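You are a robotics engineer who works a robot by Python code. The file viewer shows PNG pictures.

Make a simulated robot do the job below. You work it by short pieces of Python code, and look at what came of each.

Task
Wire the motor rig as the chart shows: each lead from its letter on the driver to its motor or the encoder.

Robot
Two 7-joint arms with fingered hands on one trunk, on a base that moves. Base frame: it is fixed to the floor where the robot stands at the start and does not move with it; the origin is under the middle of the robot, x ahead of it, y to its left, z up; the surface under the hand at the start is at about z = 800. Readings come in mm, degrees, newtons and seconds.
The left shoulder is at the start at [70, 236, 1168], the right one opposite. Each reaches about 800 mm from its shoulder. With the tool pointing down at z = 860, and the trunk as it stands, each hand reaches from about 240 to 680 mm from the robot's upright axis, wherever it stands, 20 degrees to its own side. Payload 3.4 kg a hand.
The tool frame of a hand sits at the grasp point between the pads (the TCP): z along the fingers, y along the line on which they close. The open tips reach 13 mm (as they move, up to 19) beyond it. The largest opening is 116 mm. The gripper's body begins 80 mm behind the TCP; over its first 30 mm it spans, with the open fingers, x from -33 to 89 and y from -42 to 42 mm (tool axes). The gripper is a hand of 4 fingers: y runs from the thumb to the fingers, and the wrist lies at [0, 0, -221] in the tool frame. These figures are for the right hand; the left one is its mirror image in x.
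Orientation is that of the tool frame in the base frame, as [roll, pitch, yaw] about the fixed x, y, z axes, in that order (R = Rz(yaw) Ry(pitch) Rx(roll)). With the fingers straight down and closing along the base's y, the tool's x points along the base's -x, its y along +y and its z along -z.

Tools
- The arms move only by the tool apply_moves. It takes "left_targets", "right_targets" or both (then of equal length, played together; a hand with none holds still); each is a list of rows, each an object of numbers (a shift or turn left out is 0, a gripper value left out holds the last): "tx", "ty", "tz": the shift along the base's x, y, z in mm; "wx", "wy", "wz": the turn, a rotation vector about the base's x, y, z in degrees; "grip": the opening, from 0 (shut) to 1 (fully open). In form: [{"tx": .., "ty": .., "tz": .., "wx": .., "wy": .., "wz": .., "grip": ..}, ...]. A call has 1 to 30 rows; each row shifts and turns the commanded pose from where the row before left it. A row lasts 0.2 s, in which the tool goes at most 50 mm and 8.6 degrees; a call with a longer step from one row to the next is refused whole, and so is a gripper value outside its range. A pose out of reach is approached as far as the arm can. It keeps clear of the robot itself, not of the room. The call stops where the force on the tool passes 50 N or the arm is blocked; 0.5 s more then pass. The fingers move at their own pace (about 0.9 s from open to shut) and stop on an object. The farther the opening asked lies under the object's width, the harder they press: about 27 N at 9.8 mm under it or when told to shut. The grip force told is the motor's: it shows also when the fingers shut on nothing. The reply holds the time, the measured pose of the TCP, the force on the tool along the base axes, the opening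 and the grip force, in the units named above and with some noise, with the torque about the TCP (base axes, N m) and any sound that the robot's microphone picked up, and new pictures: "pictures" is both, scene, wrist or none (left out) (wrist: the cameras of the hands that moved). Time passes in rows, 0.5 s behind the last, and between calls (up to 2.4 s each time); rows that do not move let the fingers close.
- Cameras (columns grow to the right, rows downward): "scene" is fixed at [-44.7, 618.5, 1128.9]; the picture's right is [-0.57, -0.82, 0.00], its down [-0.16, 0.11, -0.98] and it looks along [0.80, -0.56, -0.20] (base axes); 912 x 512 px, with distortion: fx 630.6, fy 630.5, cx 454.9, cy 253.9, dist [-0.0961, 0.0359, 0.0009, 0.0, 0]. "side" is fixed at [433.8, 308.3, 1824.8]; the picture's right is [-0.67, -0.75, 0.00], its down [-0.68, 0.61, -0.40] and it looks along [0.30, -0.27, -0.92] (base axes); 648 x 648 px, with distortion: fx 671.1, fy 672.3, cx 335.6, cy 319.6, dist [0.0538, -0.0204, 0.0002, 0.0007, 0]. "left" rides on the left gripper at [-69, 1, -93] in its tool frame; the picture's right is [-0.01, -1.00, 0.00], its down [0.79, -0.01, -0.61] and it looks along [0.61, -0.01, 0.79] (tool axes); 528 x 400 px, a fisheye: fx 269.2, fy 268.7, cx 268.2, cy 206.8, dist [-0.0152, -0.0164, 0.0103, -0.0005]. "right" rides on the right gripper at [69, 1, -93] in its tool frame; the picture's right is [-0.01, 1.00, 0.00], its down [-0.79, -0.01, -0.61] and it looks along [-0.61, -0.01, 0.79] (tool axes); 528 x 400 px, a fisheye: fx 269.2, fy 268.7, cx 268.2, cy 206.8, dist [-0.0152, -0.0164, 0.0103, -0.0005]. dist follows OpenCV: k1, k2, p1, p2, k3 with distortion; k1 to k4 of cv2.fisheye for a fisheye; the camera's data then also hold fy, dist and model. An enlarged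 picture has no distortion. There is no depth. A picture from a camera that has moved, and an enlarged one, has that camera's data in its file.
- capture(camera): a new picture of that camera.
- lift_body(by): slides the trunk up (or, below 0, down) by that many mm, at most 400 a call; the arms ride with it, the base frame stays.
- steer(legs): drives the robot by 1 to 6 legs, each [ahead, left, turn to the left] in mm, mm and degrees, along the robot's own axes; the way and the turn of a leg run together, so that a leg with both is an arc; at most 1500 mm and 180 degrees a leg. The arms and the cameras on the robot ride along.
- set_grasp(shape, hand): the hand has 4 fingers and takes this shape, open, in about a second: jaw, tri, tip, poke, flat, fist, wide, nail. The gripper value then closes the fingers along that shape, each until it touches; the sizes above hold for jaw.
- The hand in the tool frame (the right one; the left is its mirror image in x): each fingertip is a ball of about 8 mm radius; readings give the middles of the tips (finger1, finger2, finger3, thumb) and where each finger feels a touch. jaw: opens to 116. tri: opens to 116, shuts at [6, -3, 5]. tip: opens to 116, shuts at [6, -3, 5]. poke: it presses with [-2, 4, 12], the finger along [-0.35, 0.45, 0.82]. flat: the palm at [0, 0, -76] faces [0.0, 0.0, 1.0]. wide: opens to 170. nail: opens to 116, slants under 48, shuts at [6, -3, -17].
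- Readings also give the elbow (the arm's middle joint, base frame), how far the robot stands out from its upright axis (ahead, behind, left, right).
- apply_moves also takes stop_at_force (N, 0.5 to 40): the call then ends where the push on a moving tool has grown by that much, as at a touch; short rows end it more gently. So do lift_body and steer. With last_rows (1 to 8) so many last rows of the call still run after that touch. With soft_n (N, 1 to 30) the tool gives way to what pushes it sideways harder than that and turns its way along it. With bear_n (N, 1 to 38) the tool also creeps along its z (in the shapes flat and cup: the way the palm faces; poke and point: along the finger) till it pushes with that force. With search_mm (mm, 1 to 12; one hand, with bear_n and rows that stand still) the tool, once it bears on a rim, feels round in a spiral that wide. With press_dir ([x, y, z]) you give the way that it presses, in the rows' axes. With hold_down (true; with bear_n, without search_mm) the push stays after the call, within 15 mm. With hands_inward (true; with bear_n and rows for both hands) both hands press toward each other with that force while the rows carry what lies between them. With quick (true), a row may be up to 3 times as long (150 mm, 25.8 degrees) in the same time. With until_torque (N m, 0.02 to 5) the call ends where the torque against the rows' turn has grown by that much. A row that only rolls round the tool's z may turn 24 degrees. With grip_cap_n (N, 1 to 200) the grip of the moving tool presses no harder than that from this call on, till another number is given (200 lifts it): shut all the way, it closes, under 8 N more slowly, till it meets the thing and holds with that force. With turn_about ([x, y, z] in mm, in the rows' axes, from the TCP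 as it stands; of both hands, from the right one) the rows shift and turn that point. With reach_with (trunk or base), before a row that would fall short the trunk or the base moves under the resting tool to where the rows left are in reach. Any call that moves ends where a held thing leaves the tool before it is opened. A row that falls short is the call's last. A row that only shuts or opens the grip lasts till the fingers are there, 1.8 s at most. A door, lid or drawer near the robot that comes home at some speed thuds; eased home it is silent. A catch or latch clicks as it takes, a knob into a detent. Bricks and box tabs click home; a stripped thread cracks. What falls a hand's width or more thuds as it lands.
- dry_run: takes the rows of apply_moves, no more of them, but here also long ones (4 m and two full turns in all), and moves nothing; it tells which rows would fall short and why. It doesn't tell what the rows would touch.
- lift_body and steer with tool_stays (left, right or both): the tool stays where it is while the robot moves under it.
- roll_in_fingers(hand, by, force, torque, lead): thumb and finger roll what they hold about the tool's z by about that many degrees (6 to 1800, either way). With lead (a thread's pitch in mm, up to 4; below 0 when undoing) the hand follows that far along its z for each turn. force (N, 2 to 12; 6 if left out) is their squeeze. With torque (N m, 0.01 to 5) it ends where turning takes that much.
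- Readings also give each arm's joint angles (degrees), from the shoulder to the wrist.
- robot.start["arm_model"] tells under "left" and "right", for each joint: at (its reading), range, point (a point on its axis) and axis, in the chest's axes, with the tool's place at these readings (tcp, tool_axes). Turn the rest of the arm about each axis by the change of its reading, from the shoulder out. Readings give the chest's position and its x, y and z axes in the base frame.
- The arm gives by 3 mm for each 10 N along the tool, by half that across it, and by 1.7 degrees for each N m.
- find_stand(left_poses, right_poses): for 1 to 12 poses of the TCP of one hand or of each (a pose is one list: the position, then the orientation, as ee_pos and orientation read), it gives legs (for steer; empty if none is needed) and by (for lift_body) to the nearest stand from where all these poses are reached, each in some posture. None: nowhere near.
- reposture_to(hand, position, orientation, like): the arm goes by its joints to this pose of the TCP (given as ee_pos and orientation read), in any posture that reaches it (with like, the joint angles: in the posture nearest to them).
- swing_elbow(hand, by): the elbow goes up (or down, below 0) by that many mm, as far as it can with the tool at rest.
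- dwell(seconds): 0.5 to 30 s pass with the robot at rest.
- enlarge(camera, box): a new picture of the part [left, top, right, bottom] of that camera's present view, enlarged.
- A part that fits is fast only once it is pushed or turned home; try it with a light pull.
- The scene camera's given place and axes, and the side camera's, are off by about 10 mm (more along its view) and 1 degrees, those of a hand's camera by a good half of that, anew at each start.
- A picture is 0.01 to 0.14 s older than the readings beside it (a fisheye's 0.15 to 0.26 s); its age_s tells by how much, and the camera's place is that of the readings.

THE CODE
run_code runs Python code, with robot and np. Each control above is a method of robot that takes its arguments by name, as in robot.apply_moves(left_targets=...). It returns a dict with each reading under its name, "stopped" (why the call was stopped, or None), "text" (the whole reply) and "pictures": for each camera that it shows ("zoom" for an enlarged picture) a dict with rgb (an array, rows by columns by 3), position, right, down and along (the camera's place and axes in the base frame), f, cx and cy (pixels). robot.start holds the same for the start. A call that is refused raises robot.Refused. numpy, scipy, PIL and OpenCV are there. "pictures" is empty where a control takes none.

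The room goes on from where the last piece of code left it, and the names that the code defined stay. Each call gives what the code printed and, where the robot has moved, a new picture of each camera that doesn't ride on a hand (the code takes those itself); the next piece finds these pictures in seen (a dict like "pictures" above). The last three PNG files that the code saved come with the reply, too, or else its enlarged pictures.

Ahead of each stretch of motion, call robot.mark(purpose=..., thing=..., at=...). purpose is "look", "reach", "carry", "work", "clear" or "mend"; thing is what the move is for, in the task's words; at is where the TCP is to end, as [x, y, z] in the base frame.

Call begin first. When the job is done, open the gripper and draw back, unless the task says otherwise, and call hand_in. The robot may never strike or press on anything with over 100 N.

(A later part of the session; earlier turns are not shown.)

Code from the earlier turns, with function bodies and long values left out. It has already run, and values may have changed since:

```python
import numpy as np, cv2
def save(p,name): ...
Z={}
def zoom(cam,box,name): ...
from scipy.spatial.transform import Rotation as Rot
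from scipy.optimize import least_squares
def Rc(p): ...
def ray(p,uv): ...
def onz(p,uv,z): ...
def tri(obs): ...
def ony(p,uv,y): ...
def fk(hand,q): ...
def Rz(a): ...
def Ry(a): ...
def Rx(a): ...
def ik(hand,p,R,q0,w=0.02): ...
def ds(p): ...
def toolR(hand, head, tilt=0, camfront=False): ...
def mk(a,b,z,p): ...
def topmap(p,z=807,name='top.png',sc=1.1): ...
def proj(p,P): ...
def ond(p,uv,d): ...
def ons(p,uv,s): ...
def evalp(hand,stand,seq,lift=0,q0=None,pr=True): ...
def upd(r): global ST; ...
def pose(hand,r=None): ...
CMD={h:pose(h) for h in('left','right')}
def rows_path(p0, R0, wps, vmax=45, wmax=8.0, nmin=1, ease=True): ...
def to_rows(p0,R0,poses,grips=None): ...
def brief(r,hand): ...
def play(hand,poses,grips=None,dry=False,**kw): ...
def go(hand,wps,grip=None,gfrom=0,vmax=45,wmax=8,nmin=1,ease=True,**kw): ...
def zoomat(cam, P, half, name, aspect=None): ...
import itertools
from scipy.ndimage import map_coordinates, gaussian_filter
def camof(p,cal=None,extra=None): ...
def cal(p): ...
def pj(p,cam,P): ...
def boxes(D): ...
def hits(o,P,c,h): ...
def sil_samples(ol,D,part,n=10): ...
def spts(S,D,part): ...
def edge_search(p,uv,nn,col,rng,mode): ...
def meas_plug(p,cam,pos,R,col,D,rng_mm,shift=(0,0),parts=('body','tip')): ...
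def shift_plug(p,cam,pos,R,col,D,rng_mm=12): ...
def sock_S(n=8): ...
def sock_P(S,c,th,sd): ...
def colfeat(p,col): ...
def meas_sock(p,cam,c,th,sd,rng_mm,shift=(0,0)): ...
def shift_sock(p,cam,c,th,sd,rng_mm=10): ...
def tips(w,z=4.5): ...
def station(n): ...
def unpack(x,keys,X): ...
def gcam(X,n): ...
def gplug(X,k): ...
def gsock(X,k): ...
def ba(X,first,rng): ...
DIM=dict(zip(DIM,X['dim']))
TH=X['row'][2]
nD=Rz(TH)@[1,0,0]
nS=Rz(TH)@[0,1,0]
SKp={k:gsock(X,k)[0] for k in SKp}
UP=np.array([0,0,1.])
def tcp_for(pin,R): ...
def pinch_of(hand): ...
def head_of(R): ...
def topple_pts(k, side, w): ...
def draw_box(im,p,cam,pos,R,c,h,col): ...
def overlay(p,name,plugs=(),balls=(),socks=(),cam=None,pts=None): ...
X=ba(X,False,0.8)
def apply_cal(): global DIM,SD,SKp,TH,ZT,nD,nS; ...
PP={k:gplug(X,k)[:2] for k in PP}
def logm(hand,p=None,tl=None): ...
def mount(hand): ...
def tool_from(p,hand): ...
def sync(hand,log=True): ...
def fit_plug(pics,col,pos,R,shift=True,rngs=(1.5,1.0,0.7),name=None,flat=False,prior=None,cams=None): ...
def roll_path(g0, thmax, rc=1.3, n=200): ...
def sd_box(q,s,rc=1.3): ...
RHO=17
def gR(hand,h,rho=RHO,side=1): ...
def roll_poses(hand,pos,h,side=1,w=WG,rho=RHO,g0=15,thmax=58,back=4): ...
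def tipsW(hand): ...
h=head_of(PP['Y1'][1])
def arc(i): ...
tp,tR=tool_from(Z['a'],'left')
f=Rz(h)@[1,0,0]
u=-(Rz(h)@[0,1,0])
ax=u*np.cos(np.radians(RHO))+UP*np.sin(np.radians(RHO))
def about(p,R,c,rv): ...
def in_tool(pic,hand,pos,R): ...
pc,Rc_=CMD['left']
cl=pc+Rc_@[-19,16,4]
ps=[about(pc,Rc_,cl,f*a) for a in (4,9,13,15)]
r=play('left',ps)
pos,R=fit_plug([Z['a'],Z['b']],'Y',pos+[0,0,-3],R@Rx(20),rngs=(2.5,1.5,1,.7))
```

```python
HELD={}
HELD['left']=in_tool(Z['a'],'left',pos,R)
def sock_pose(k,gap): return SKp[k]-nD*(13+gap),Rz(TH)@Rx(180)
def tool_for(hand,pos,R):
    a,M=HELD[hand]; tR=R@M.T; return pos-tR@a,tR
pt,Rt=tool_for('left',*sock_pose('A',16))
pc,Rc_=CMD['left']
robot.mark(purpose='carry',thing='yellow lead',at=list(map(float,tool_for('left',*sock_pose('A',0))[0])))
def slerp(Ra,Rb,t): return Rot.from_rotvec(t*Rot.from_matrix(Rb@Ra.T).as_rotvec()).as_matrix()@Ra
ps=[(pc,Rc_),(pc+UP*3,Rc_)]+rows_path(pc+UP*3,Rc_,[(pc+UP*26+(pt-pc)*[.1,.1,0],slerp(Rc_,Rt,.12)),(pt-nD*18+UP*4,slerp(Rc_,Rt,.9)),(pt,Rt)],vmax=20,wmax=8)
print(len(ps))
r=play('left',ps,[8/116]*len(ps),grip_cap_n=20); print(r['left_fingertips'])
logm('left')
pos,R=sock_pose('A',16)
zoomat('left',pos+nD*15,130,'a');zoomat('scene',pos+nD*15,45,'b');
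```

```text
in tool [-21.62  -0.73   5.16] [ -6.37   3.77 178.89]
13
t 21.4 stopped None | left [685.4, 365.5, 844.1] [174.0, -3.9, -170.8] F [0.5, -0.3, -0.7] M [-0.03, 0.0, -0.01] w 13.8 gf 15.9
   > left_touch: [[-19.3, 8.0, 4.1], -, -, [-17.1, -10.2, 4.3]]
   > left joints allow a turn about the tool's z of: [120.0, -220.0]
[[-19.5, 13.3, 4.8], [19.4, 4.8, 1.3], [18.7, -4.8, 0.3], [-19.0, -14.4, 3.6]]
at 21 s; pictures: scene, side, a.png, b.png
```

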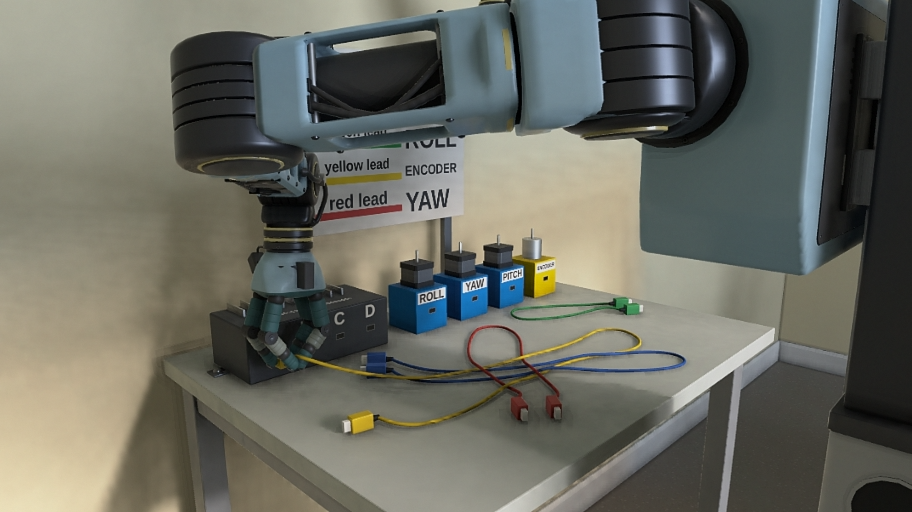

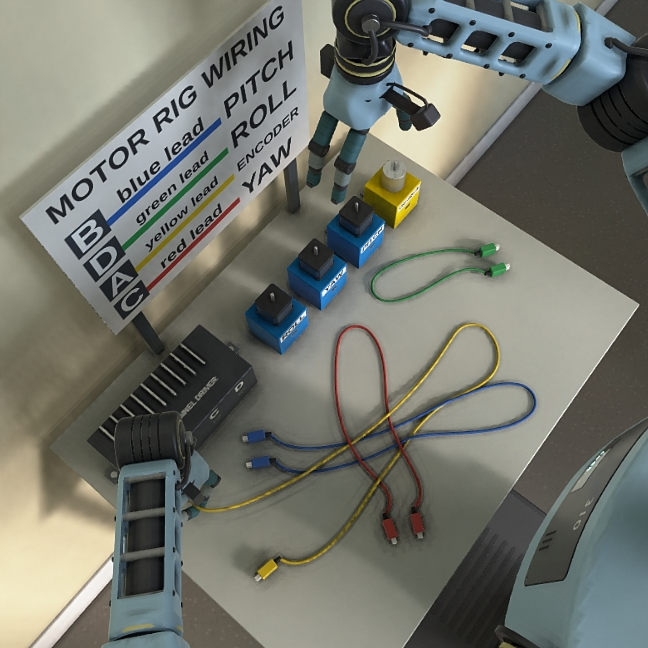

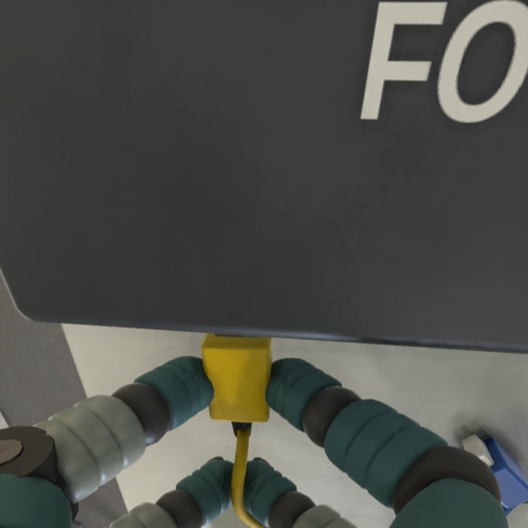

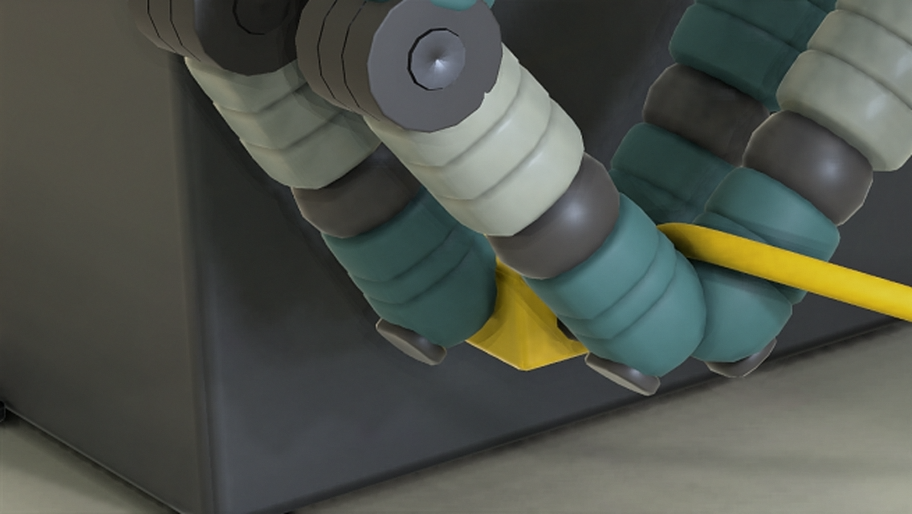

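```python
pf=robot.capture(camera='left')['pictures']['left']; pf['cam']='left'; save(pf,'full.png')
Z['A_w']=Z['a']; Z['A_s']=Z['b']
zoomat('left',pos,45,'A_w2'); 
zoomat('left',SKp['A']+nD*22-nS*60+UP*40,100,'A_w3');
```

```text
at 21 s; pictures: full.png, A_w2.png, A_w3.png
```

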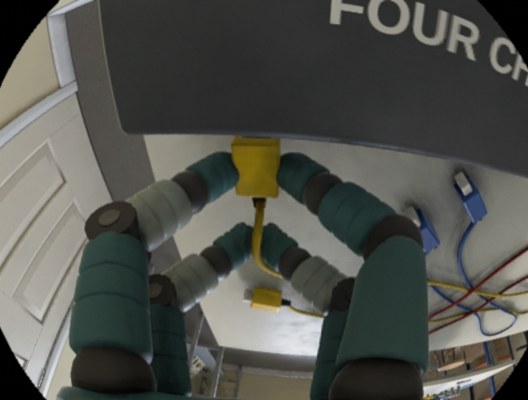

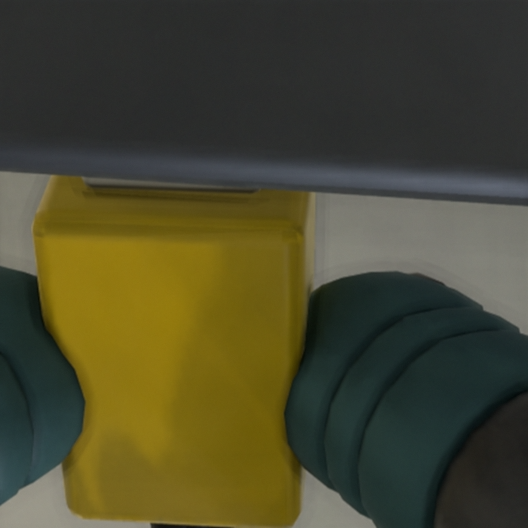

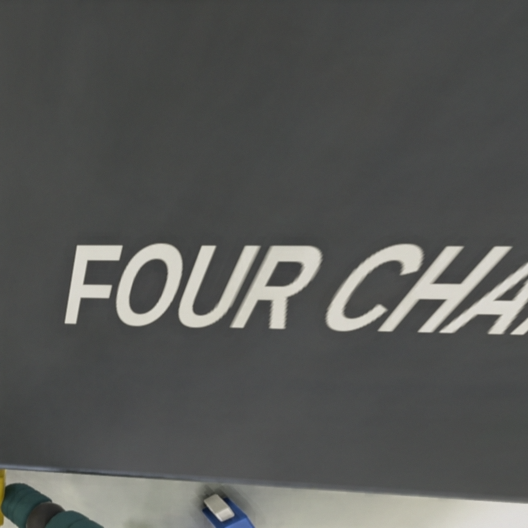

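```python
def plane_img(p,cam,z,d0=795,d1=830,s0=70,s1=250,res=0.2):
    dd,ss=np.meshgrid(np.arange(d1,d0,-res),np.arange(s1,s0,-res),indexing='ij')
    P=dd[...,None]*nD+ss[...,None]*nS+UP*z; uv=pj(p,cam,P.reshape(-1,3)).reshape(dd.shape+(2,)).astype(np.float32)
    g=p['rgb'].astype(np.float32).mean(2); return cv2.remap(g,uv[...,0],uv[...,1],cv2.INTER_LINEAR,borderValue=-1),P
def ncc(a,b):
    m=(a>0)&(b>0); a=a[m]-a[m].mean(); b=b[m]-b[m].mean(); return (a*b).sum()/np.sqrt((a*a).sum()*(b*b).sum())
for z in np.arange(873,879,.5):
    I=[plane_img(Z[n],gcam(X,n),z,d0=800,d1=825,s0=120,s1=230)[0] for n in('s7','l2_drv','z1')]
    print(z,'%.3f %.3f %.3f'%(ncc(I[0],I[1]),ncc(I[0],I[2]),ncc(I[1],I[2])))
I=[plane_img(Z[n],gcam(X,n),876,d0=780,d1=835,s0=120,s1=285)[0] for n in('s7','l2_drv')]+[plane_img(Z['A_w3'],camof(Z['A_w3']),876,d0=780,d1=835,s0=120,s1=285)[0]]
save(np.clip(np.vstack(I),0,255).astype(np.uint8),'a.png')
```

```text
873.0 0.250 0.088 0.121
873.5 0.250 0.064 0.002
874.0 0.242 -0.038 0.149
874.5 0.228 -0.094 0.238
875.0 0.223 0.029 0.239
875.5 0.256 0.099 0.267
876.0 0.376 0.114 0.298
876.5 0.600 0.149 0.323
877.0 0.842 0.322 0.611
877.5 0.931 0.904 0.949
878.0 0.776 0.449 0.842
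878.5 0.511 0.135 0.455
at 21 s; pictures: a.png
```

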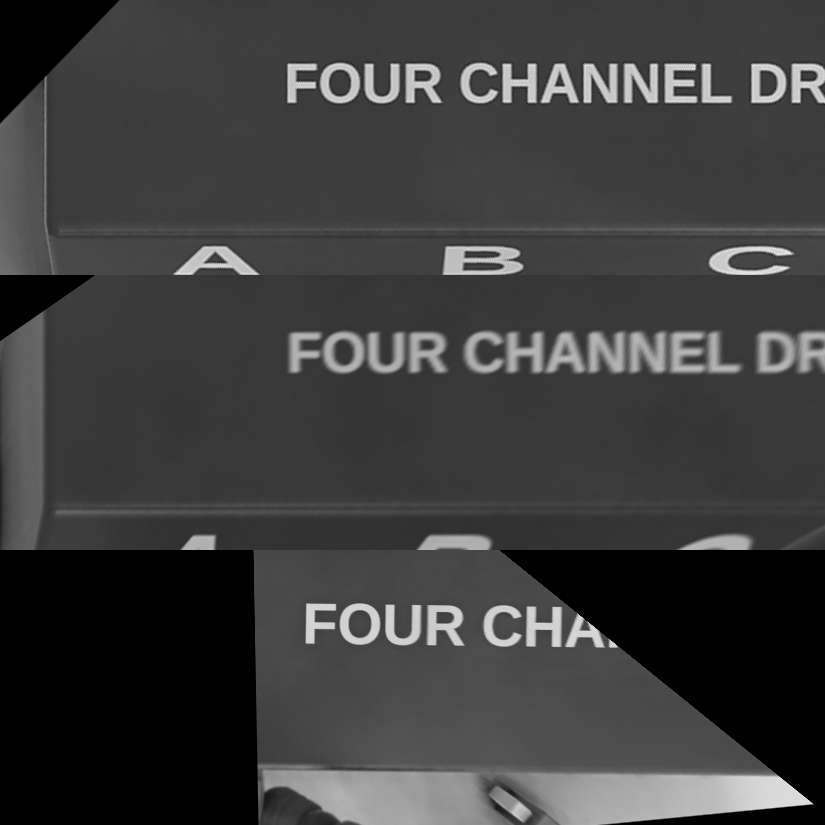

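```python
ZTOP=877.45
def text_register(pics,s0,s1,x0=None):
    ref,P=plane_img(Z['s7'],gcam(X,'s7'),ZTOP,d0=805,d1=826,s0=s0,s1=s1,res=0.25)
    x=np.zeros(6) if x0 is None else x0.copy(); Pf=P.reshape(-1,3)
    for sg in(6,3,1.5):
        rf=gaussian_filter(ref,sg)
        def img(x,p):
            uv=pj(p,camof(p,extra=x),Pf).reshape(P.shape[:2]+(2,)).astype(np.float32)
            return cv2.remap(p['rgb'].astype(np.float32).mean(2),uv[...,0],uv[...,1],cv2.INTER_LINEAR,borderValue=-1000)
        ms=[cv2.erode((img(x,p)>0).astype(np.uint8),np.ones((25,25),np.uint8))>0 for p in pics]
        def f(x):
            o=[]
            for p,m in zip(pics,ms):
                if m.sum()<500: continue
                a=gaussian_filter(np.maximum(img(x,p),50),sg)[m][::3]; b=rf[m][::3]
                o.append(((a-a.mean())/a.std()-(b-b.mean())/b.std())*0.35)
            return np.concatenate(o+[x/[1.5,1.5,1.5,.15,.15,.15]])
        s=least_squares(f,x,diff_step=None,jac=lambda x:np.array([(f(x+e*k)-f(x-e*k))/(2*k) for e,k in zip(np.eye(6),[.1,.1,.1,.05,.05,.05])]).T); x=s.x
    print('register',x,'rms %.2f'%(np.sqrt(np.mean(s.fun[:-6]**2))/.35)); return x
_mp=meas_plug
def meas_plug(p,cam,pos,R,col,D,rng_mm,shift=(0,0),parts=('body','tip')):
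    out=[]
    for part,S,m,nn,sc in _mp(p,cam,pos,R,col,D,rng_mm,shift,parts):
        ok=np.ones(len(S),bool)
        if len(S):
            im=p['rgb'].astype(float); H,W=im.shape[:2]
            for k in(0.6,1.2,-0.8):
                q=np.round(m+nn*max(3,abs(k)*sc)*np.sign(k)).astype(int); c=im[np.clip(q[:,1],0,H-1),np.clip(q[:,0],0,W-1)]
                teal=(c[:,1]>c[:,0]*1.22)&(c[:,2]>c[:,0]*1.15)&(c[:,2]<c[:,1]*1.25)&(c[:,2]>c[:,1]*0.8)
                if not(p.get('keep_teal') and k>0): ok&=~teal
            P=spts(S,D,part)@R.T+pos
            # hidden by the driver
            Q=Rz(TH); hit,tn=hits(cam[0]@Q,P@Q,np.array([X['row'][0]+50-.4,161,840]),np.array([50,115,ZTOP-840+.3]))
            ok&=~(hit&(tn<1))
        out.append((part,S[ok],m[ok],nn[ok],sc))
    return out
def report(k,pos,R):
    Q=Rz(TH); tip=pos+R@[21,0,0]; e=Q.T@(tip-SKp[k]); eu=Rot.from_matrix(Q.T@R@Rx(180)).as_euler('xyz',degrees=True)
    print('socket',k,'tip off d,s,z',e,'roll,pitch,yaw',eu); return e,eu
xr=text_register([Z['A_w3'],Z['A_w']],150,235)
cams=[camof(Z['A_w'],extra=xr),camof(Z['A_w2'],extra=xr),camof(Z['A_s'])]
pos,R=sock_pose('A',16)
pos,R=fit_plug([Z['A_w'],Z['A_w2'],Z['A_s']],'Y',pos-nS*2,R,shift=False,rngs=(3,2,1.2,.7),name='o',cams=cams); report('A',pos,R);
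```

```text
register [-3.52  1.55  1.75  0.07 -0.27  0.29] rms 0.10
fit Y [703.55 371.65 838.19] roll,pitch,yaw [-176.29   -2.08    9.94] n 49 med 0.11 inl 0.96
socket A tip off d,s,z [-9.94  4.61  3.05] roll,pitch,yaw [ 3.71 -2.08  0.15]
at 21 s; pictures: o0.png, o1.png, o2.png
```

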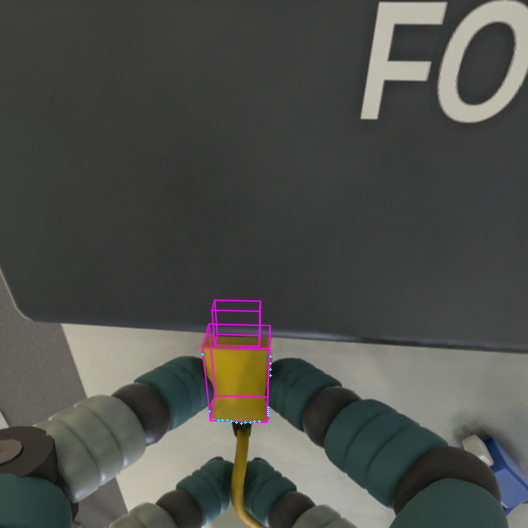

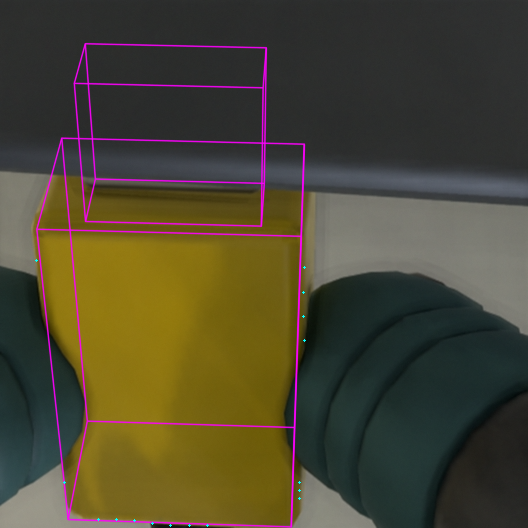

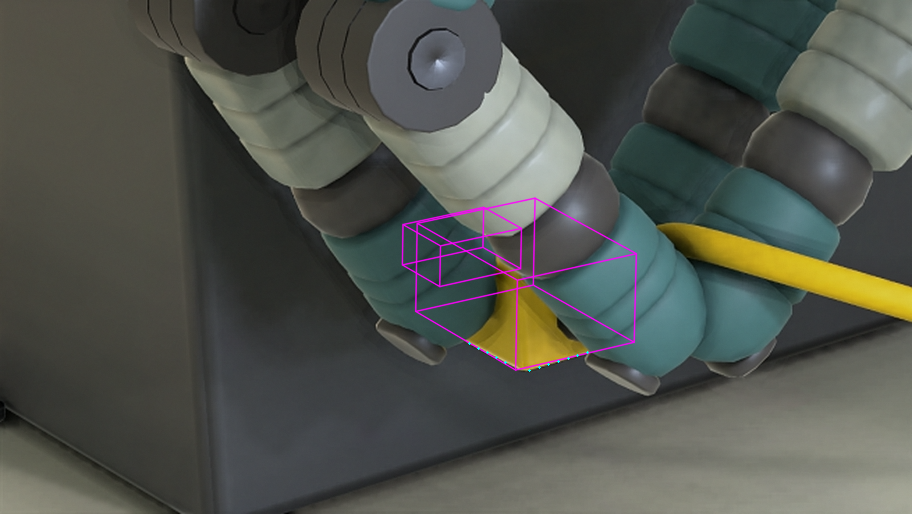

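```python
def corr_pose(hand,pos,R,k,gap,base=None,dz=0,dsl=0):
    # rigid move that takes the plug (pos,R) to its place before socket k
    pt,Rt=sock_pose(k,gap); pt=pt+UP*dz+nS*dsl; Q=Rt@R.T; pc,Rc_=base or CMD[hand]
    return pt+Q@(pc-pos),Q@Rc_
# bookkeeping: put the commanded pose into the frame of the pictures
def tool_vis(p,hand,xr):
    o,Rcam=camof(p,extra=xr); o0,R0=camof(p); tp,tR=tool_from(p,hand); Q=Rcam.T@R0
    return o+Q@(tp-o0),Q@tR
CMD['left']=tool_vis(Z['A_w'],'left',xr); print(CMD['left'][0])
r=go('left',[corr_pose('left',pos,R,'A',8+18)],vmax=6,nmin=2,ease=False)
pos,R=sock_pose('A',26)
def look_left(k,pos,R,col,sw=(150,235),shift=False):
    z1=zoomat('left',pos+nD*8,56,'w1'); z2=zoomat('left',np.array(SKp[k])*[1,1,0]+UP*ZTOP+nD*28+nS*((sw[0]+sw[1])/2-SKp[k]@nS),105,'w2'); z3=zoomat('scene',pos+nD*15,40,'w3')
    xr=text_register([z2],*sw)
    pos,R=fit_plug([z1,z3],col,pos,R,shift=shift,rngs=(2.5,1.5,1,.7),name='o',cams=[camof(z1,extra=xr),camof(z3)]); report(k,pos,R); save(z2,'w2.png')
    return pos,R,xr,z1
pos,R,xr,z1=look_left('A',pos,R,'Y')
```

```text
[682.28 367.88 843.72]
t 22.2 stopped None | left [677.9, 360.6, 840.8] [177.6, -6.1, -171.6] F [0.2, 0.6, -0.1] M [0.0, 0.04, -0.03] w 13.8 gf 15.6
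   > left_touch: [[-18.6, 8.2, 3.3], -, -, [-18.4, -10.2, 4.0]]
   > left joints allow a turn about the tool's z of: [120.0, -220.0]
register [-0.54 -0.94  0.06 -0.04  0.09  0.04] rms 0.09
fit Y [699.25 365.44 834.55] roll,pitch,yaw [-179.84    1.03   10.27] n 30 med 0.05 inl 1.00
socket A tip off d,s,z [-15.22  -0.66  -1.73] roll,pitch,yaw [0.16 1.03 0.49]
at 22 s; pictures: scene, side, o0.png, o1.png, w2.png
```

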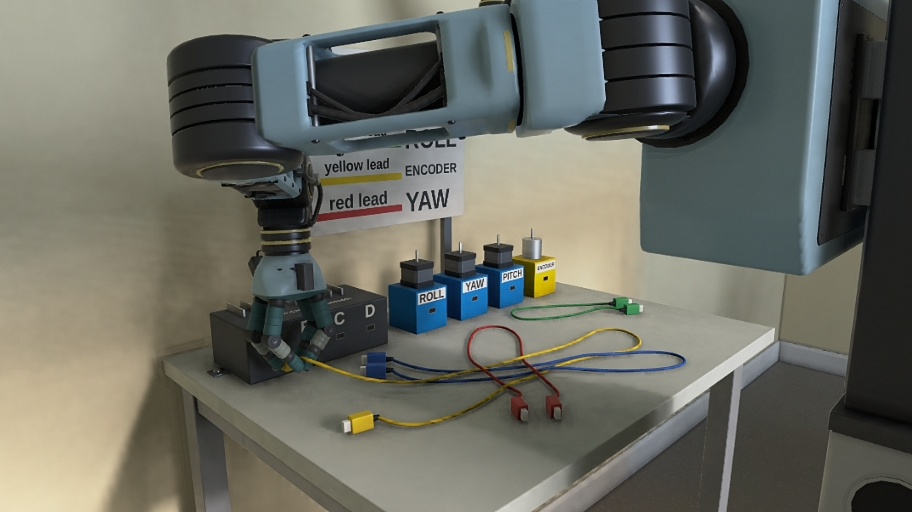

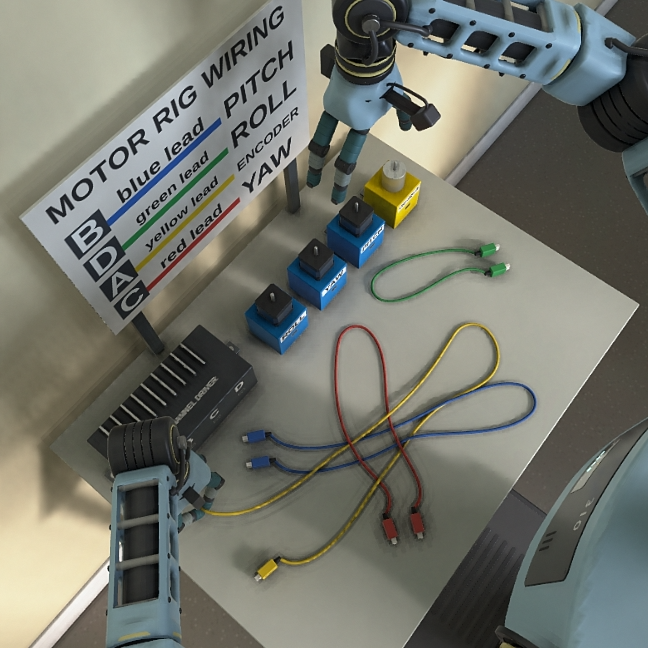

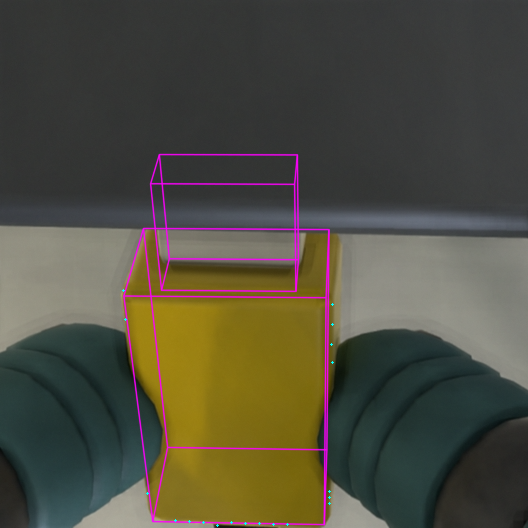

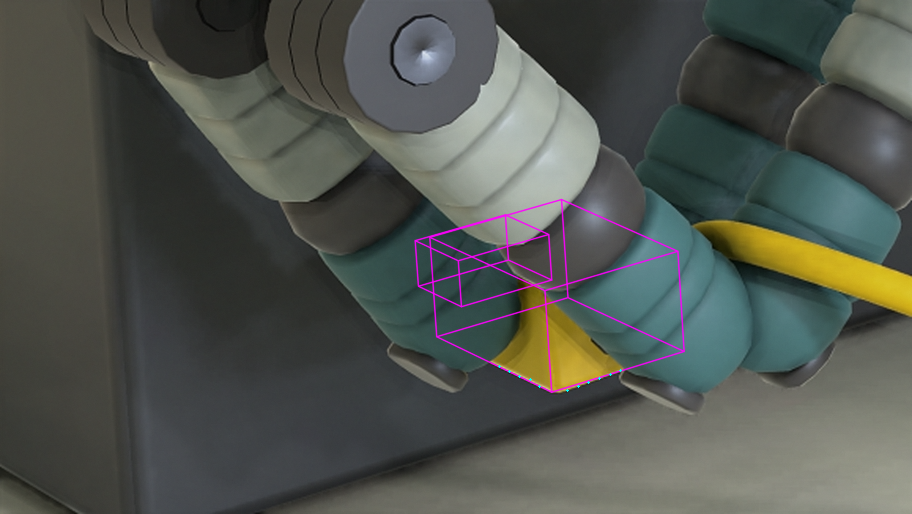

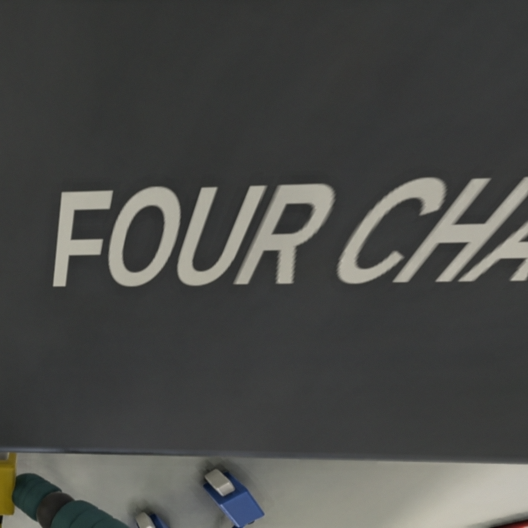

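```python
def crop(p,box,name,k=3,gain=1.0):
    im=p['rgb'][box[1]:box[3],box[0]:box[2]].astype(np.float32)
    im=np.clip(im*gain,0,255).astype(np.uint8); im=cv2.resize(im,None,fx=k,fy=k,interpolation=cv2.INTER_CUBIC); save(im,name+'.png')
zoomat('left',pos,50,'w4')
crop(Z['w4'],(90,110,420,460),'a',3,1.7)
crop(Z['w3'],(450,250,660,410),'b',5,1.2)
```

```text
at 22 s; pictures: w4.png, a.png, b.png
```

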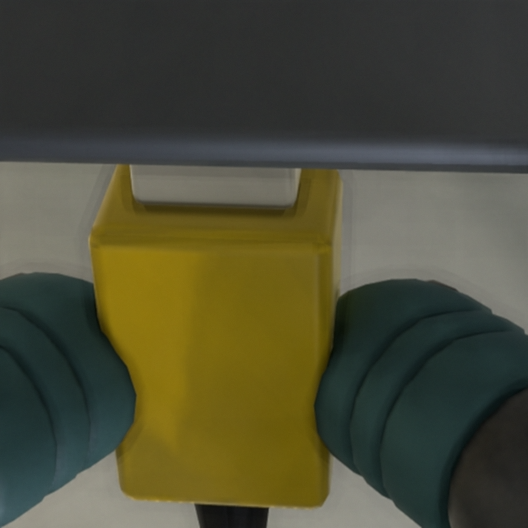

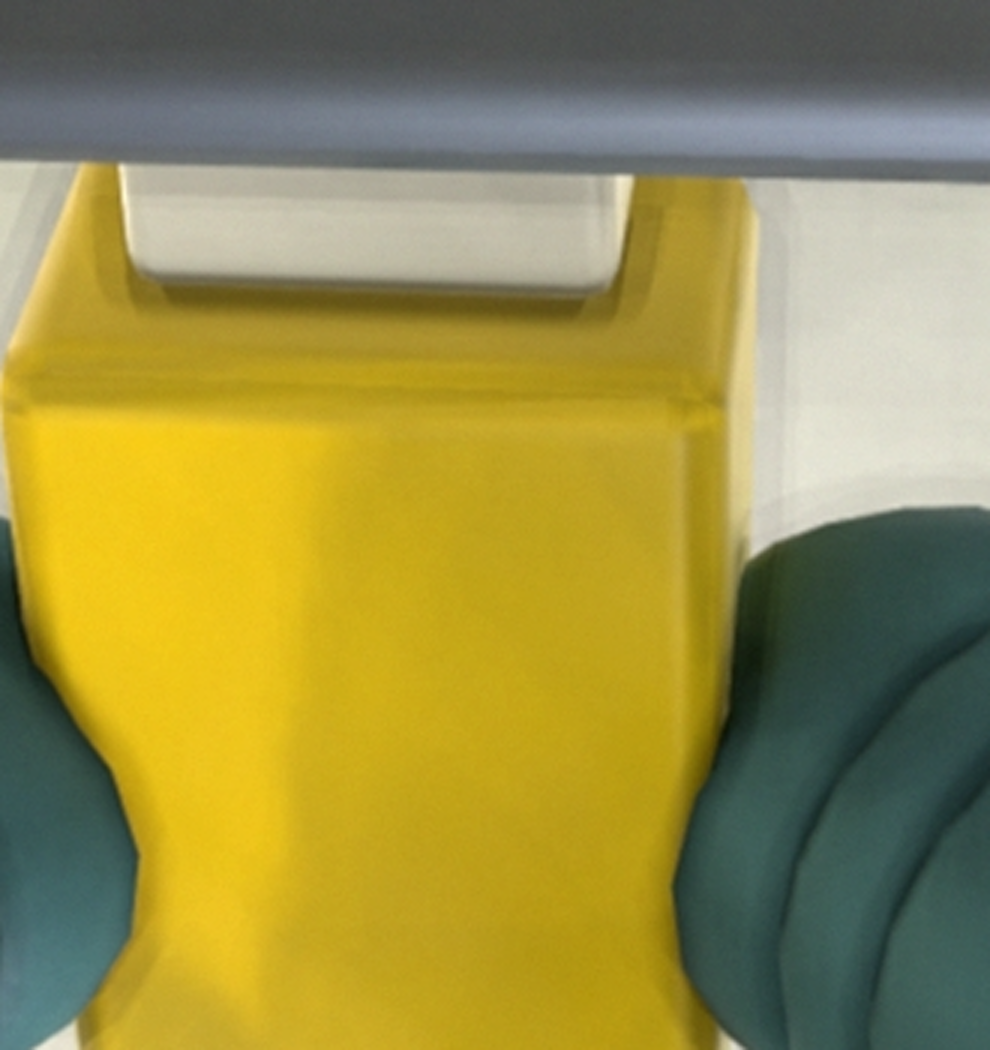

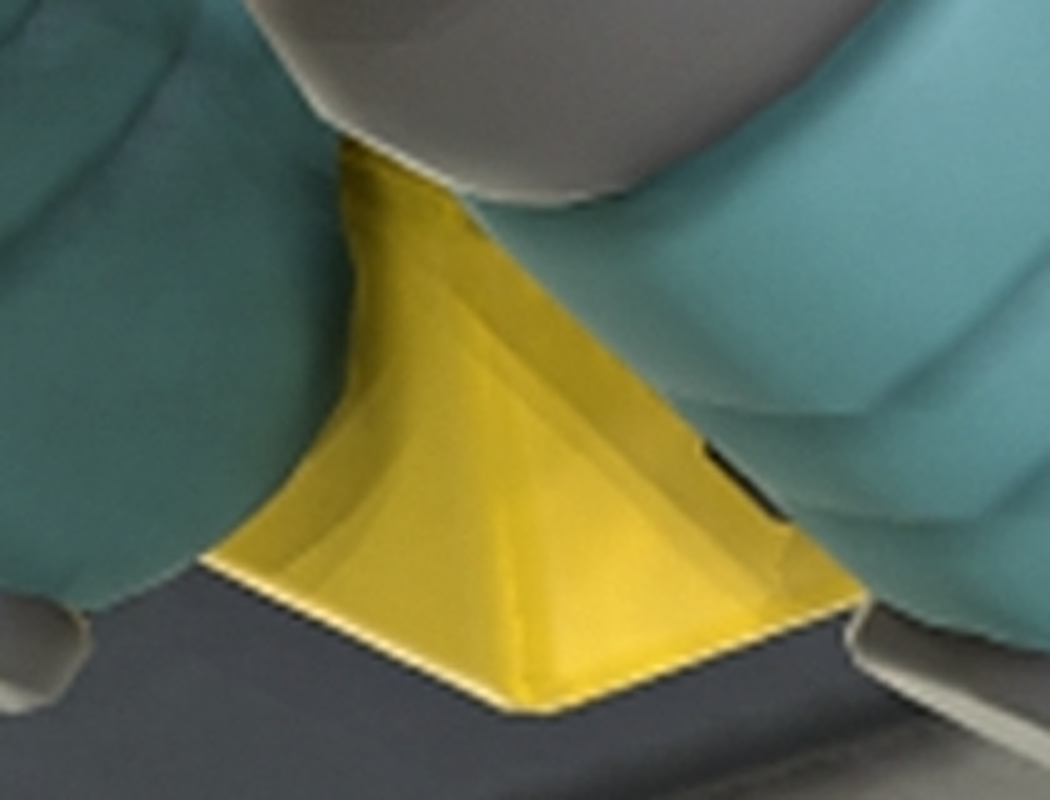

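```python
CORN=np.array(list(itertools.product((-1,1),repeat=3)))
EDG=[(i,j) for i in range(8) for j in range(i) if np.abs(CORN[i]-CORN[j]).sum()==2]
def ray_sd(o,D,c,h,r):
    hi=h-r; V=c+CORN*hi-o
    Pp=V[None]-(V@D.T).T[:,:,None]*D[:,None,:]
    A=Pp[:,[e[0] for e in EDG]];B=Pp[:,[e[1] for e in EDG]]; d=B-A
    t=np.clip(-(A*d).sum(2)/((d*d).sum(2)+1e-12),0,1); out=np.linalg.norm(A+t[...,None]*d,axis=2).min(1)
    sl=[]
    for a in range(3):
        n=np.cross(D,np.eye(3)[a]); n/=np.linalg.norm(n,axis=1)[:,None]+1e-12; sl.append(np.abs(n@(c-o))-np.abs(n)@hi)
    sl=np.max(sl,0); return np.where(sl<0,sl,out)-r
def is_teal(c): return (c[:,1]>c[:,0]*1.15)&(c[:,2]>c[:,0]*1.08)&(c[:,2]<c[:,1]*1.14)
def contour_pts(p,col,thr=None):
    F=colfeat(p,col); hi=np.percentile(F[F>0.25],70) if (F>0.25).any() else 1; lo=np.median(F[F<0.25])
    thr=thr or lo+0.38*(hi-lo); M=(F>thr).astype(np.uint8); M=cv2.morphologyEx(M,cv2.MORPH_OPEN,np.ones((3,3),np.uint8))
    cs,_=cv2.findContours(M,cv2.RETR_LIST,cv2.CHAIN_APPROX_NONE); cs=[c[:,0,:] for c in cs if len(c)>30]
    if not cs: return np.zeros((0,2)),np.zeros((0,2)),np.zeros((0,3))
    q=np.vstack(cs)[::2].astype(float); H,W=F.shape; q=q[(q[:,0]>6)&(q[:,0]<W-7)&(q[:,1]>6)&(q[:,1]<H-7)]
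    G=gaussian_filter(M.astype(float),2); gy,gx=np.gradient(G); i=q.astype(int); n=-np.c_[gx[i[:,1],i[:,0]],gy[i[:,1],i[:,0]]]; n/=np.linalg.norm(n,axis=1)[:,None]+1e-9
    f0=map_coordinates(F,[q[:,1],q[:,0]],order=1); f1=map_coordinates(F,[q[:,1]+1.5*n[:,1],q[:,0]+1.5*n[:,0]],order=1)
    q=q+n*np.clip((f0-thr)/(f0-f1+1e-9),0,1)[:,None]*1.5
    o=np.round(q+5*n).astype(int); c=cv2.blur(p['rgb'],(3,3)).astype(float)[np.clip(o[:,1],0,H-1),np.clip(o[:,0],0,W-1)]
    return q,n,c
def fit2(pics,col,pos,R,cams=None,name='o',gates=(2.5,1.2,.6,.45),tipedge=True,prior=None,drv=True):
    cams=cams or [camof(p) for p in pics]; pos=np.array(pos,float); CP=[]
    BB=boxes(DIM); body=BB['body']; tipb=(np.array([16.9,0,0]),np.array([4.15,DIM['tw']/2,DIM['tt']/2]),DIM['tr'])
    for p,cam in zip(pics,cams):
        q,n,c=contour_pts(p,col); ok=~is_teal(c)
        D=np.c_[(q-[p['cx'],p['cy']])/p['f'],np.ones(len(q))]@cam[1]; D/=np.linalg.norm(D,axis=1)[:,None]
        if drv and p['cam']=='left':
            Q=Rz(TH); Pq=cam[0]+D*np.linalg.norm(pos-cam[0])*.93
            hit,tn=hits(cam[0]@Q,Pq@Q,np.array([X['row'][0]+50-.3,161,840]),np.array([50,115,ZTOP-840+.3])); ok&=~(hit&(tn<1))
        CP.append((q[ok],n[ok],D[ok],c[ok]))
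    dil=np.zeros(len(pics))
    for it,g in enumerate(gates):
        SEL=[];ME=[]
        for p,cam,(q,n,D,c) in zip(pics,cams,CP):
            o=R.T@(cam[0]-pos); Dl=D@R; sc=p['f']/((pos-cam[0])@cam[1][2])
            D2=np.c_[(q+n-[p['cx'],p['cy']])/p['f'],np.ones(len(q))]@cam[1]; D2=D2/np.linalg.norm(D2,axis=1)[:,None]@R
            sb=ray_sd(o,Dl,*body); st=ray_sd(o,Dl,*tipb); gb=(ray_sd(o,D2,*body)-sb)*sc; gt=(ray_sd(o,D2,*tipb)-st)*sc
            front=o[0]>13
            mb=(np.abs(sb)<g)&(gb>.75); mt=(np.abs(st)<g)&(gt<-.75)&(sb<-.5)&front&(c.sum(1)>150)
            if front: mb&=st>0.4
            SEL.append((mb,mt,sc))
            if tipedge and it>0: ME+=[(p,cam)+m for m in meas_plug(p,cam,pos,R,col,DIM,g+.2,parts=('tip',))]
        def f(x):
            RR=R@Rot.from_rotvec(np.radians(x[3:6])).as_matrix(); pp=pos+x[:3]; o=[]
            for i,(cam,(q,n,D,c),(mb,mt,sc)) in enumerate(zip(cams,CP,SEL)):
                ol=RR.T@(cam[0]-pp)
                if mb.any(): o.append((ray_sd(ol,D[mb]@RR,*body)-x[6+i]/sc)/.2)
                if mt.any(): o.append((ray_sd(ol,D[mt]@RR,*tipb)+x[6+i]/sc)/.25)
            for p,cam,part,S,m,nn,sc in ME:
                if len(S): o.append(np.repeat(((pj(p,cam,spts(S,DIM,part)@RR.T+pp)-m)*nn).sum(1)/sc/0.2,3))
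            n0=sum(map(len,o)); o.append(x[:6]/np.array([4,4,4,8,8,8])); o.append(np.repeat(x[6:]/1.0,8))
            if prior is not None: o.append(prior(pp,RR))
            f.n=n0; return np.concatenate(o)
        s=least_squares(f,np.r_[np.zeros(6),dil],loss='cauchy' if it else 'soft_l1'); pos=pos+s.x[:3]; R=R@Rot.from_rotvec(np.radians(s.x[3:6])).as_matrix(); dil=s.x[6:]
    e=np.abs(s.fun[:f.n])*.2; J=s.jac; sg=np.sqrt(np.diag(np.linalg.inv(J.T@J)))[:6]*2
    print('fit2',col,pos,'rpy',Rot.from_matrix(R).as_euler('xyz',degrees=True),'n',[(int(a.sum()),int(b.sum())) for a,b,_ in SEL],'med %.2f'%np.median(e),'dil',dil,'sig',sg)
    if name:
        for i,(p,cam) in enumerate(zip(pics,cams)):
            pts=[CP[i][0][SEL[i][0]|SEL[i][1]]]+[m for pp,_,_,_,m,_,_ in ME if pp is p and len(m)]
            overlay(p,name+str(i),[(pos,R)],cam=cam,pts=np.vstack(pts))
    return pos,R
pos,R=fit2([Z['w4'],Z['w3']],'Y',pos,R,cams=[camof(Z['w4'],extra=xr),camof(Z['w3'])],tipedge=False); report('A',pos,R);
```

```text
fit2 Y [699.11 365.24 834.68] rpy [177.62   1.34  10.58] n [(224, 0), (64, 0)] med 0.05 dil [-0.54 -0.1 ] sig [0.1  0.05 0.16 0.72 1.04 0.37]
socket A tip off d,s,z [-15.39  -0.72  -1.71] roll,pitch,yaw [-2.38  1.34  0.79]
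at 22 s; pictures: o0.png, o1.png
```

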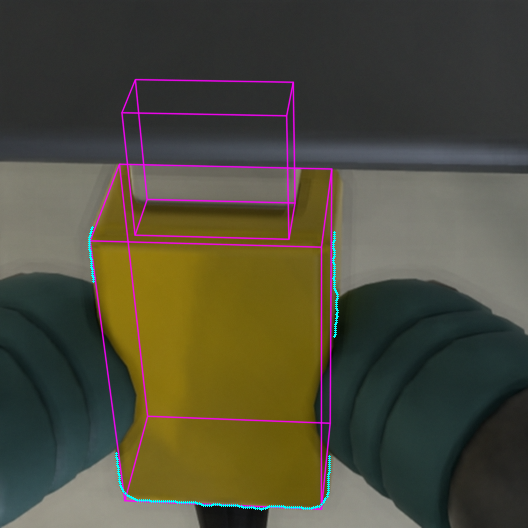

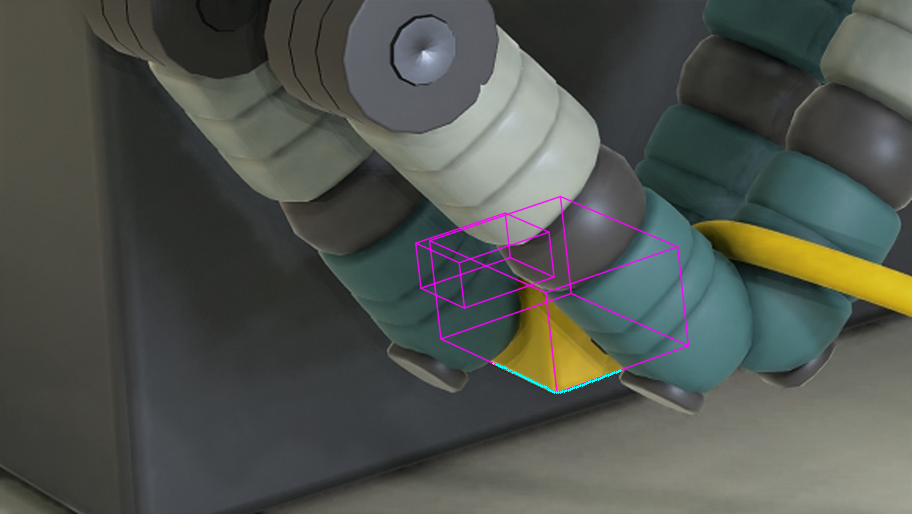

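```python
_hits=hits
def hits(o,P,c,h):
    if h[1]==115: c=c+[1.4,0,0]; h=h-[0,0,1.4]
    return _hits(o,P,c,h)
pos,R=fit2([Z['w4'],Z['w3']],'Y',pos,R,cams=[camof(Z['w4'],extra=xr),camof(Z['w3'])],tipedge=False); report('A',pos,R);
```

```text
fit2 Y [699.03 365.23 834.18] rpy [177.55   4.84  10.51] n [(274, 104), (59, 0)] med 0.06 dil [ 0.08 -0.  ] sig [0.11 0.04 0.12 0.66 0.64 0.31]
socket A tip off d,s,z [-15.54  -0.74  -3.49] roll,pitch,yaw [-2.45  4.84  0.72]
at 22 s; pictures: o0.png, o1.png
```

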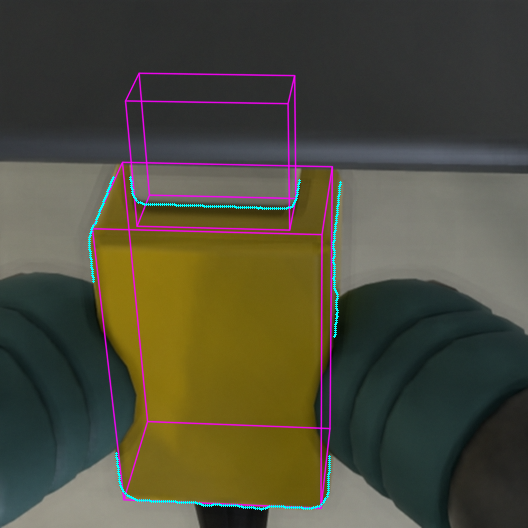

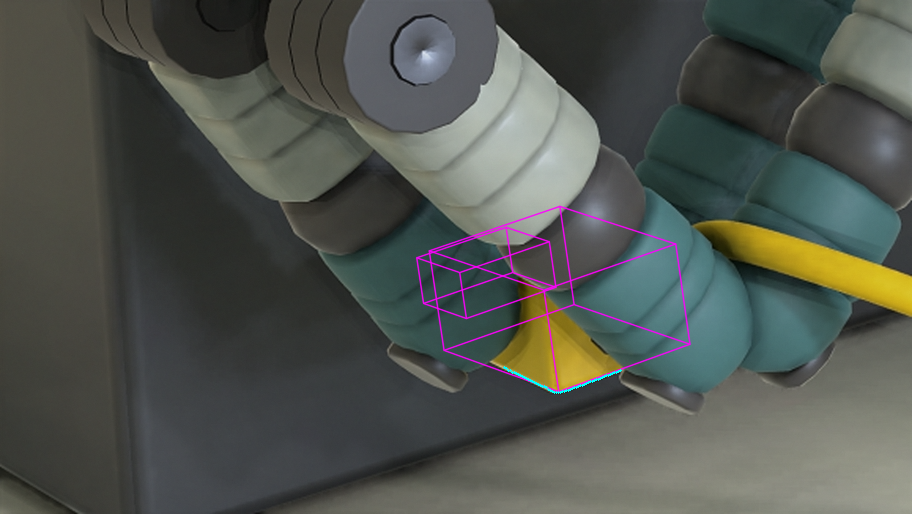

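```python
for n in('l3','l2_Y'):
  for k in('Y1','Y2'):
    p=Z[n]; cam=gcam(X,n); P0,R0,_=gplug(X,k); q,nn,c=contour_pts(p,'Y')
    D=np.c_[(q-[p['cx'],p['cy']])/p['f'],np.ones(len(q))]@cam[1]; D/=np.linalg.norm(D,axis=1)[:,None]; D=D@R0; o=R0.T@(cam[0]-P0)
    # where the contour rays meet the tip's upper plane
    t=(DIM['tw']/2-o[1])/D[:,1]; Pq=o+D*t[:,None]; m=(np.abs(Pq[:,2])<1.8)&(Pq[:,0]>11)&(Pq[:,0]<15.5)
    t2=(9-o[1])/D[:,1]; P2=o+D*t2[:,None]; m2=(np.abs(P2[:,2])<5)&(np.abs(P2[:,2])>3.7)&(P2[:,0]>-15)&(P2[:,0]<-11)
    print(n,k,o,m.sum(),np.median(Pq[m,0]) if m.any() else None,'rear',np.median(P2[m2,0]) if m2.any() else None)
p=Z['w4'];cam=camof(p,extra=xr); print(R.T@(cam[0]-pos))
crop(Z['l3'],(200,190,320,330),'a',6,1.5)
```

```text
l3 Y1 [57.41 99.9  12.74] 9 13.510685390469163 rear -13.027825327898995
l3 Y2 [57.13 99.9  53.35] 10 13.41028821927123 rear -11.843130342241338
l2_Y Y1 [ 68.59 209.59   8.13] 10 13.42003540767929 rear -12.682918823218834
l2_Y Y2 [ 68.36 209.59  48.87] 11 13.386851971269877 rear -12.565346772342224
[ 55.49  14.3  -93.97]
at 22 s; pictures: a.png
```

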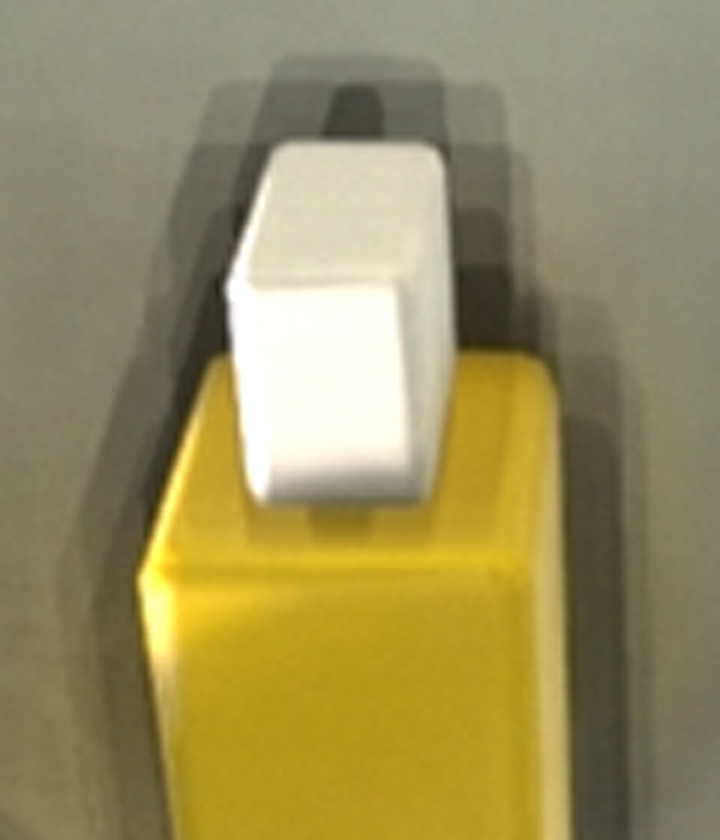

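```python
import inspect
_rs=ray_sd
def ray_sd(o,D,c,h,r):
    if abs(c[0]-16.9)<1e-6: c=np.array([17.1,0,0]); h=np.array([3.96,h[1],h[2]])
    return _rs(o,D,c,h,r)
pos,R=fit2([Z['w4'],Z['w3']],'Y',pos,R,cams=[camof(Z['w4'],extra=xr),camof(Z['w3'])],tipedge=False); report('A',pos,R);
_=in_tool(Z['w4'],'left',pos,R)
```

```text
fit2 Y [699.12 365.23 834.45] rpy [177.76   2.87  10.33] n [(274, 104), (64, 0)] med 0.05 dil [ 0.05 -0.08] sig [0.1  0.04 0.11 0.61 0.55 0.28]
socket A tip off d,s,z [-15.4   -0.82  -2.5 ] roll,pitch,yaw [-2.24  2.87  0.55]
in tool [-21.99   0.37   5.85] [ -4.79   3.16 177.94]
at 22 s; pictures: o0.png, o1.png
```

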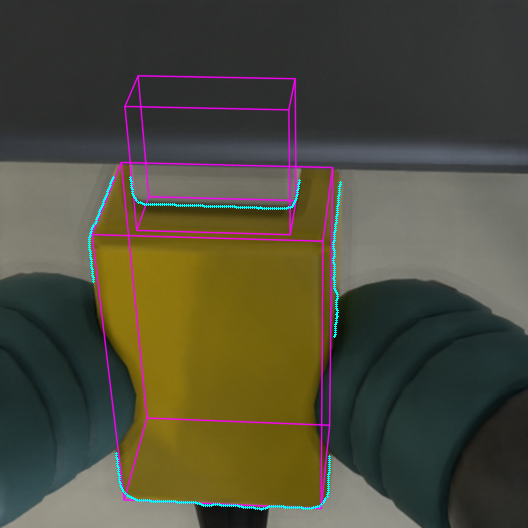

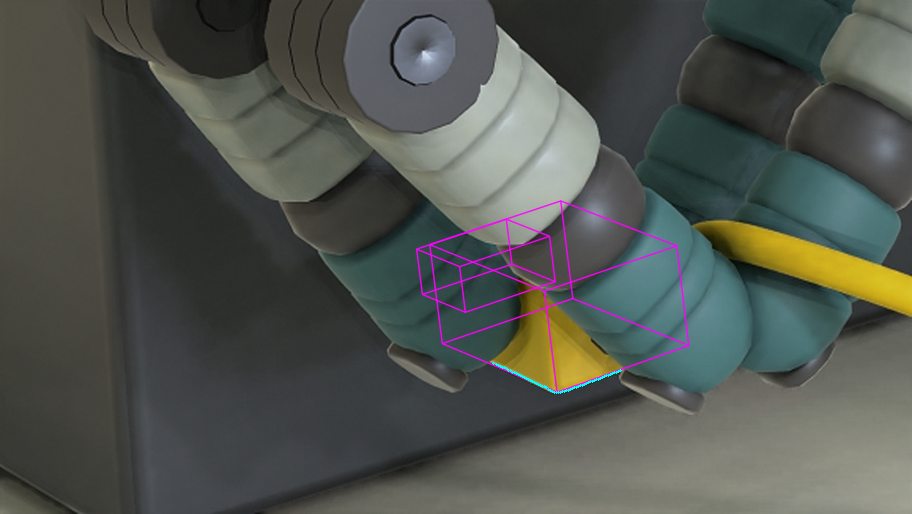

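```python
def in_cam(p,xr,pos,R):
    # plug in the frame of the tool as the registered camera sees it
    tp,tR=tool_vis(p,p['cam'],xr); return tR.T@(pos-tp),tR.T@R
R=R@Ry(0.3)
HELD['left']=in_cam(Z['w4'],xr,pos,R); CMD['left']=tool_vis(Z['w4'],'left',xr)
r=go('left',[tool_for('left',*sock_pose('A',11))],vmax=6,nmin=2,ease=False)
def recheck_left(k,col,gap,sw):
    pos,R=sock_pose(k,gap)
    z1=zoomat('left',pos,50,'w4'); z2=zoomat('left',np.array(SKp[k])*[1,1,0]+UP*ZTOP+nD*28+nS*((sw[0]+sw[1])/2-SKp[k]@nS),115,'w2'); z3=zoomat('scene',pos+nD*15,40,'w3')
    xr=text_register([z2],*sw); tp,tR=tool_vis(z1,'left',xr); a,M=HELD['left']; pos,R=tp+tR@a,tR@M
    report(k,pos,R); overlay(z1,'o0',[(pos,R)],cam=camof(z1,extra=xr)); overlay(z3,'o1',[(pos,R)],socks=[SKp[k]])
    R0=R.copy()
    p2,R2=fit2([z1,z3],col,pos,R,cams=[camof(z1,extra=xr),camof(z3)],tipedge=False,name=None,gates=(1.2,.6,.45),prior=lambda p,RR:np.repeat(Rot.from_matrix(RR@R0.T).as_rotvec(degrees=True)/.3,10)); report(k,p2,R2)
    return p2,R2,xr,z1
pos,R,xr,z1=recheck_left('A','Y',11,(150,235))
```

```text
t 23.5 stopped None | left [690.2, 363.3, 843.0] [175.4, -3.5, -171.9] F [0.7, 0.1, 0.2] M [0.03, -0.02, 0.0] w 13.8 gf 15.1
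   > left_touch: [[-19.7, 8.5, 4.1], -, -, [-18.2, -9.8, 4.2]]
   > left joints allow a turn about the tool's z of: [120.0, -220.0]
register [-2.23  0.88  0.66  0.01 -0.   -0.04] rms 0.08
socket A tip off d,s,z [-4.12  0.15 -0.05] roll,pitch,yaw [-0.13 -0.09  0.1 ]
fit2 Y [710.51 368.19 836.58] rpy [179.85  -0.12   9.84] n [(147, 0), (63, 0)] med 0.06 dil [-1.05 -0.25] sig [0.12 0.07 0.11 0.19 0.19 0.19]
socket A tip off d,s,z [-3.65 -0.02  0.73] roll,pitch,yaw [-0.15 -0.12  0.05]
at 24 s; pictures: scene, side, w3.png, o0.png, o1.png
```

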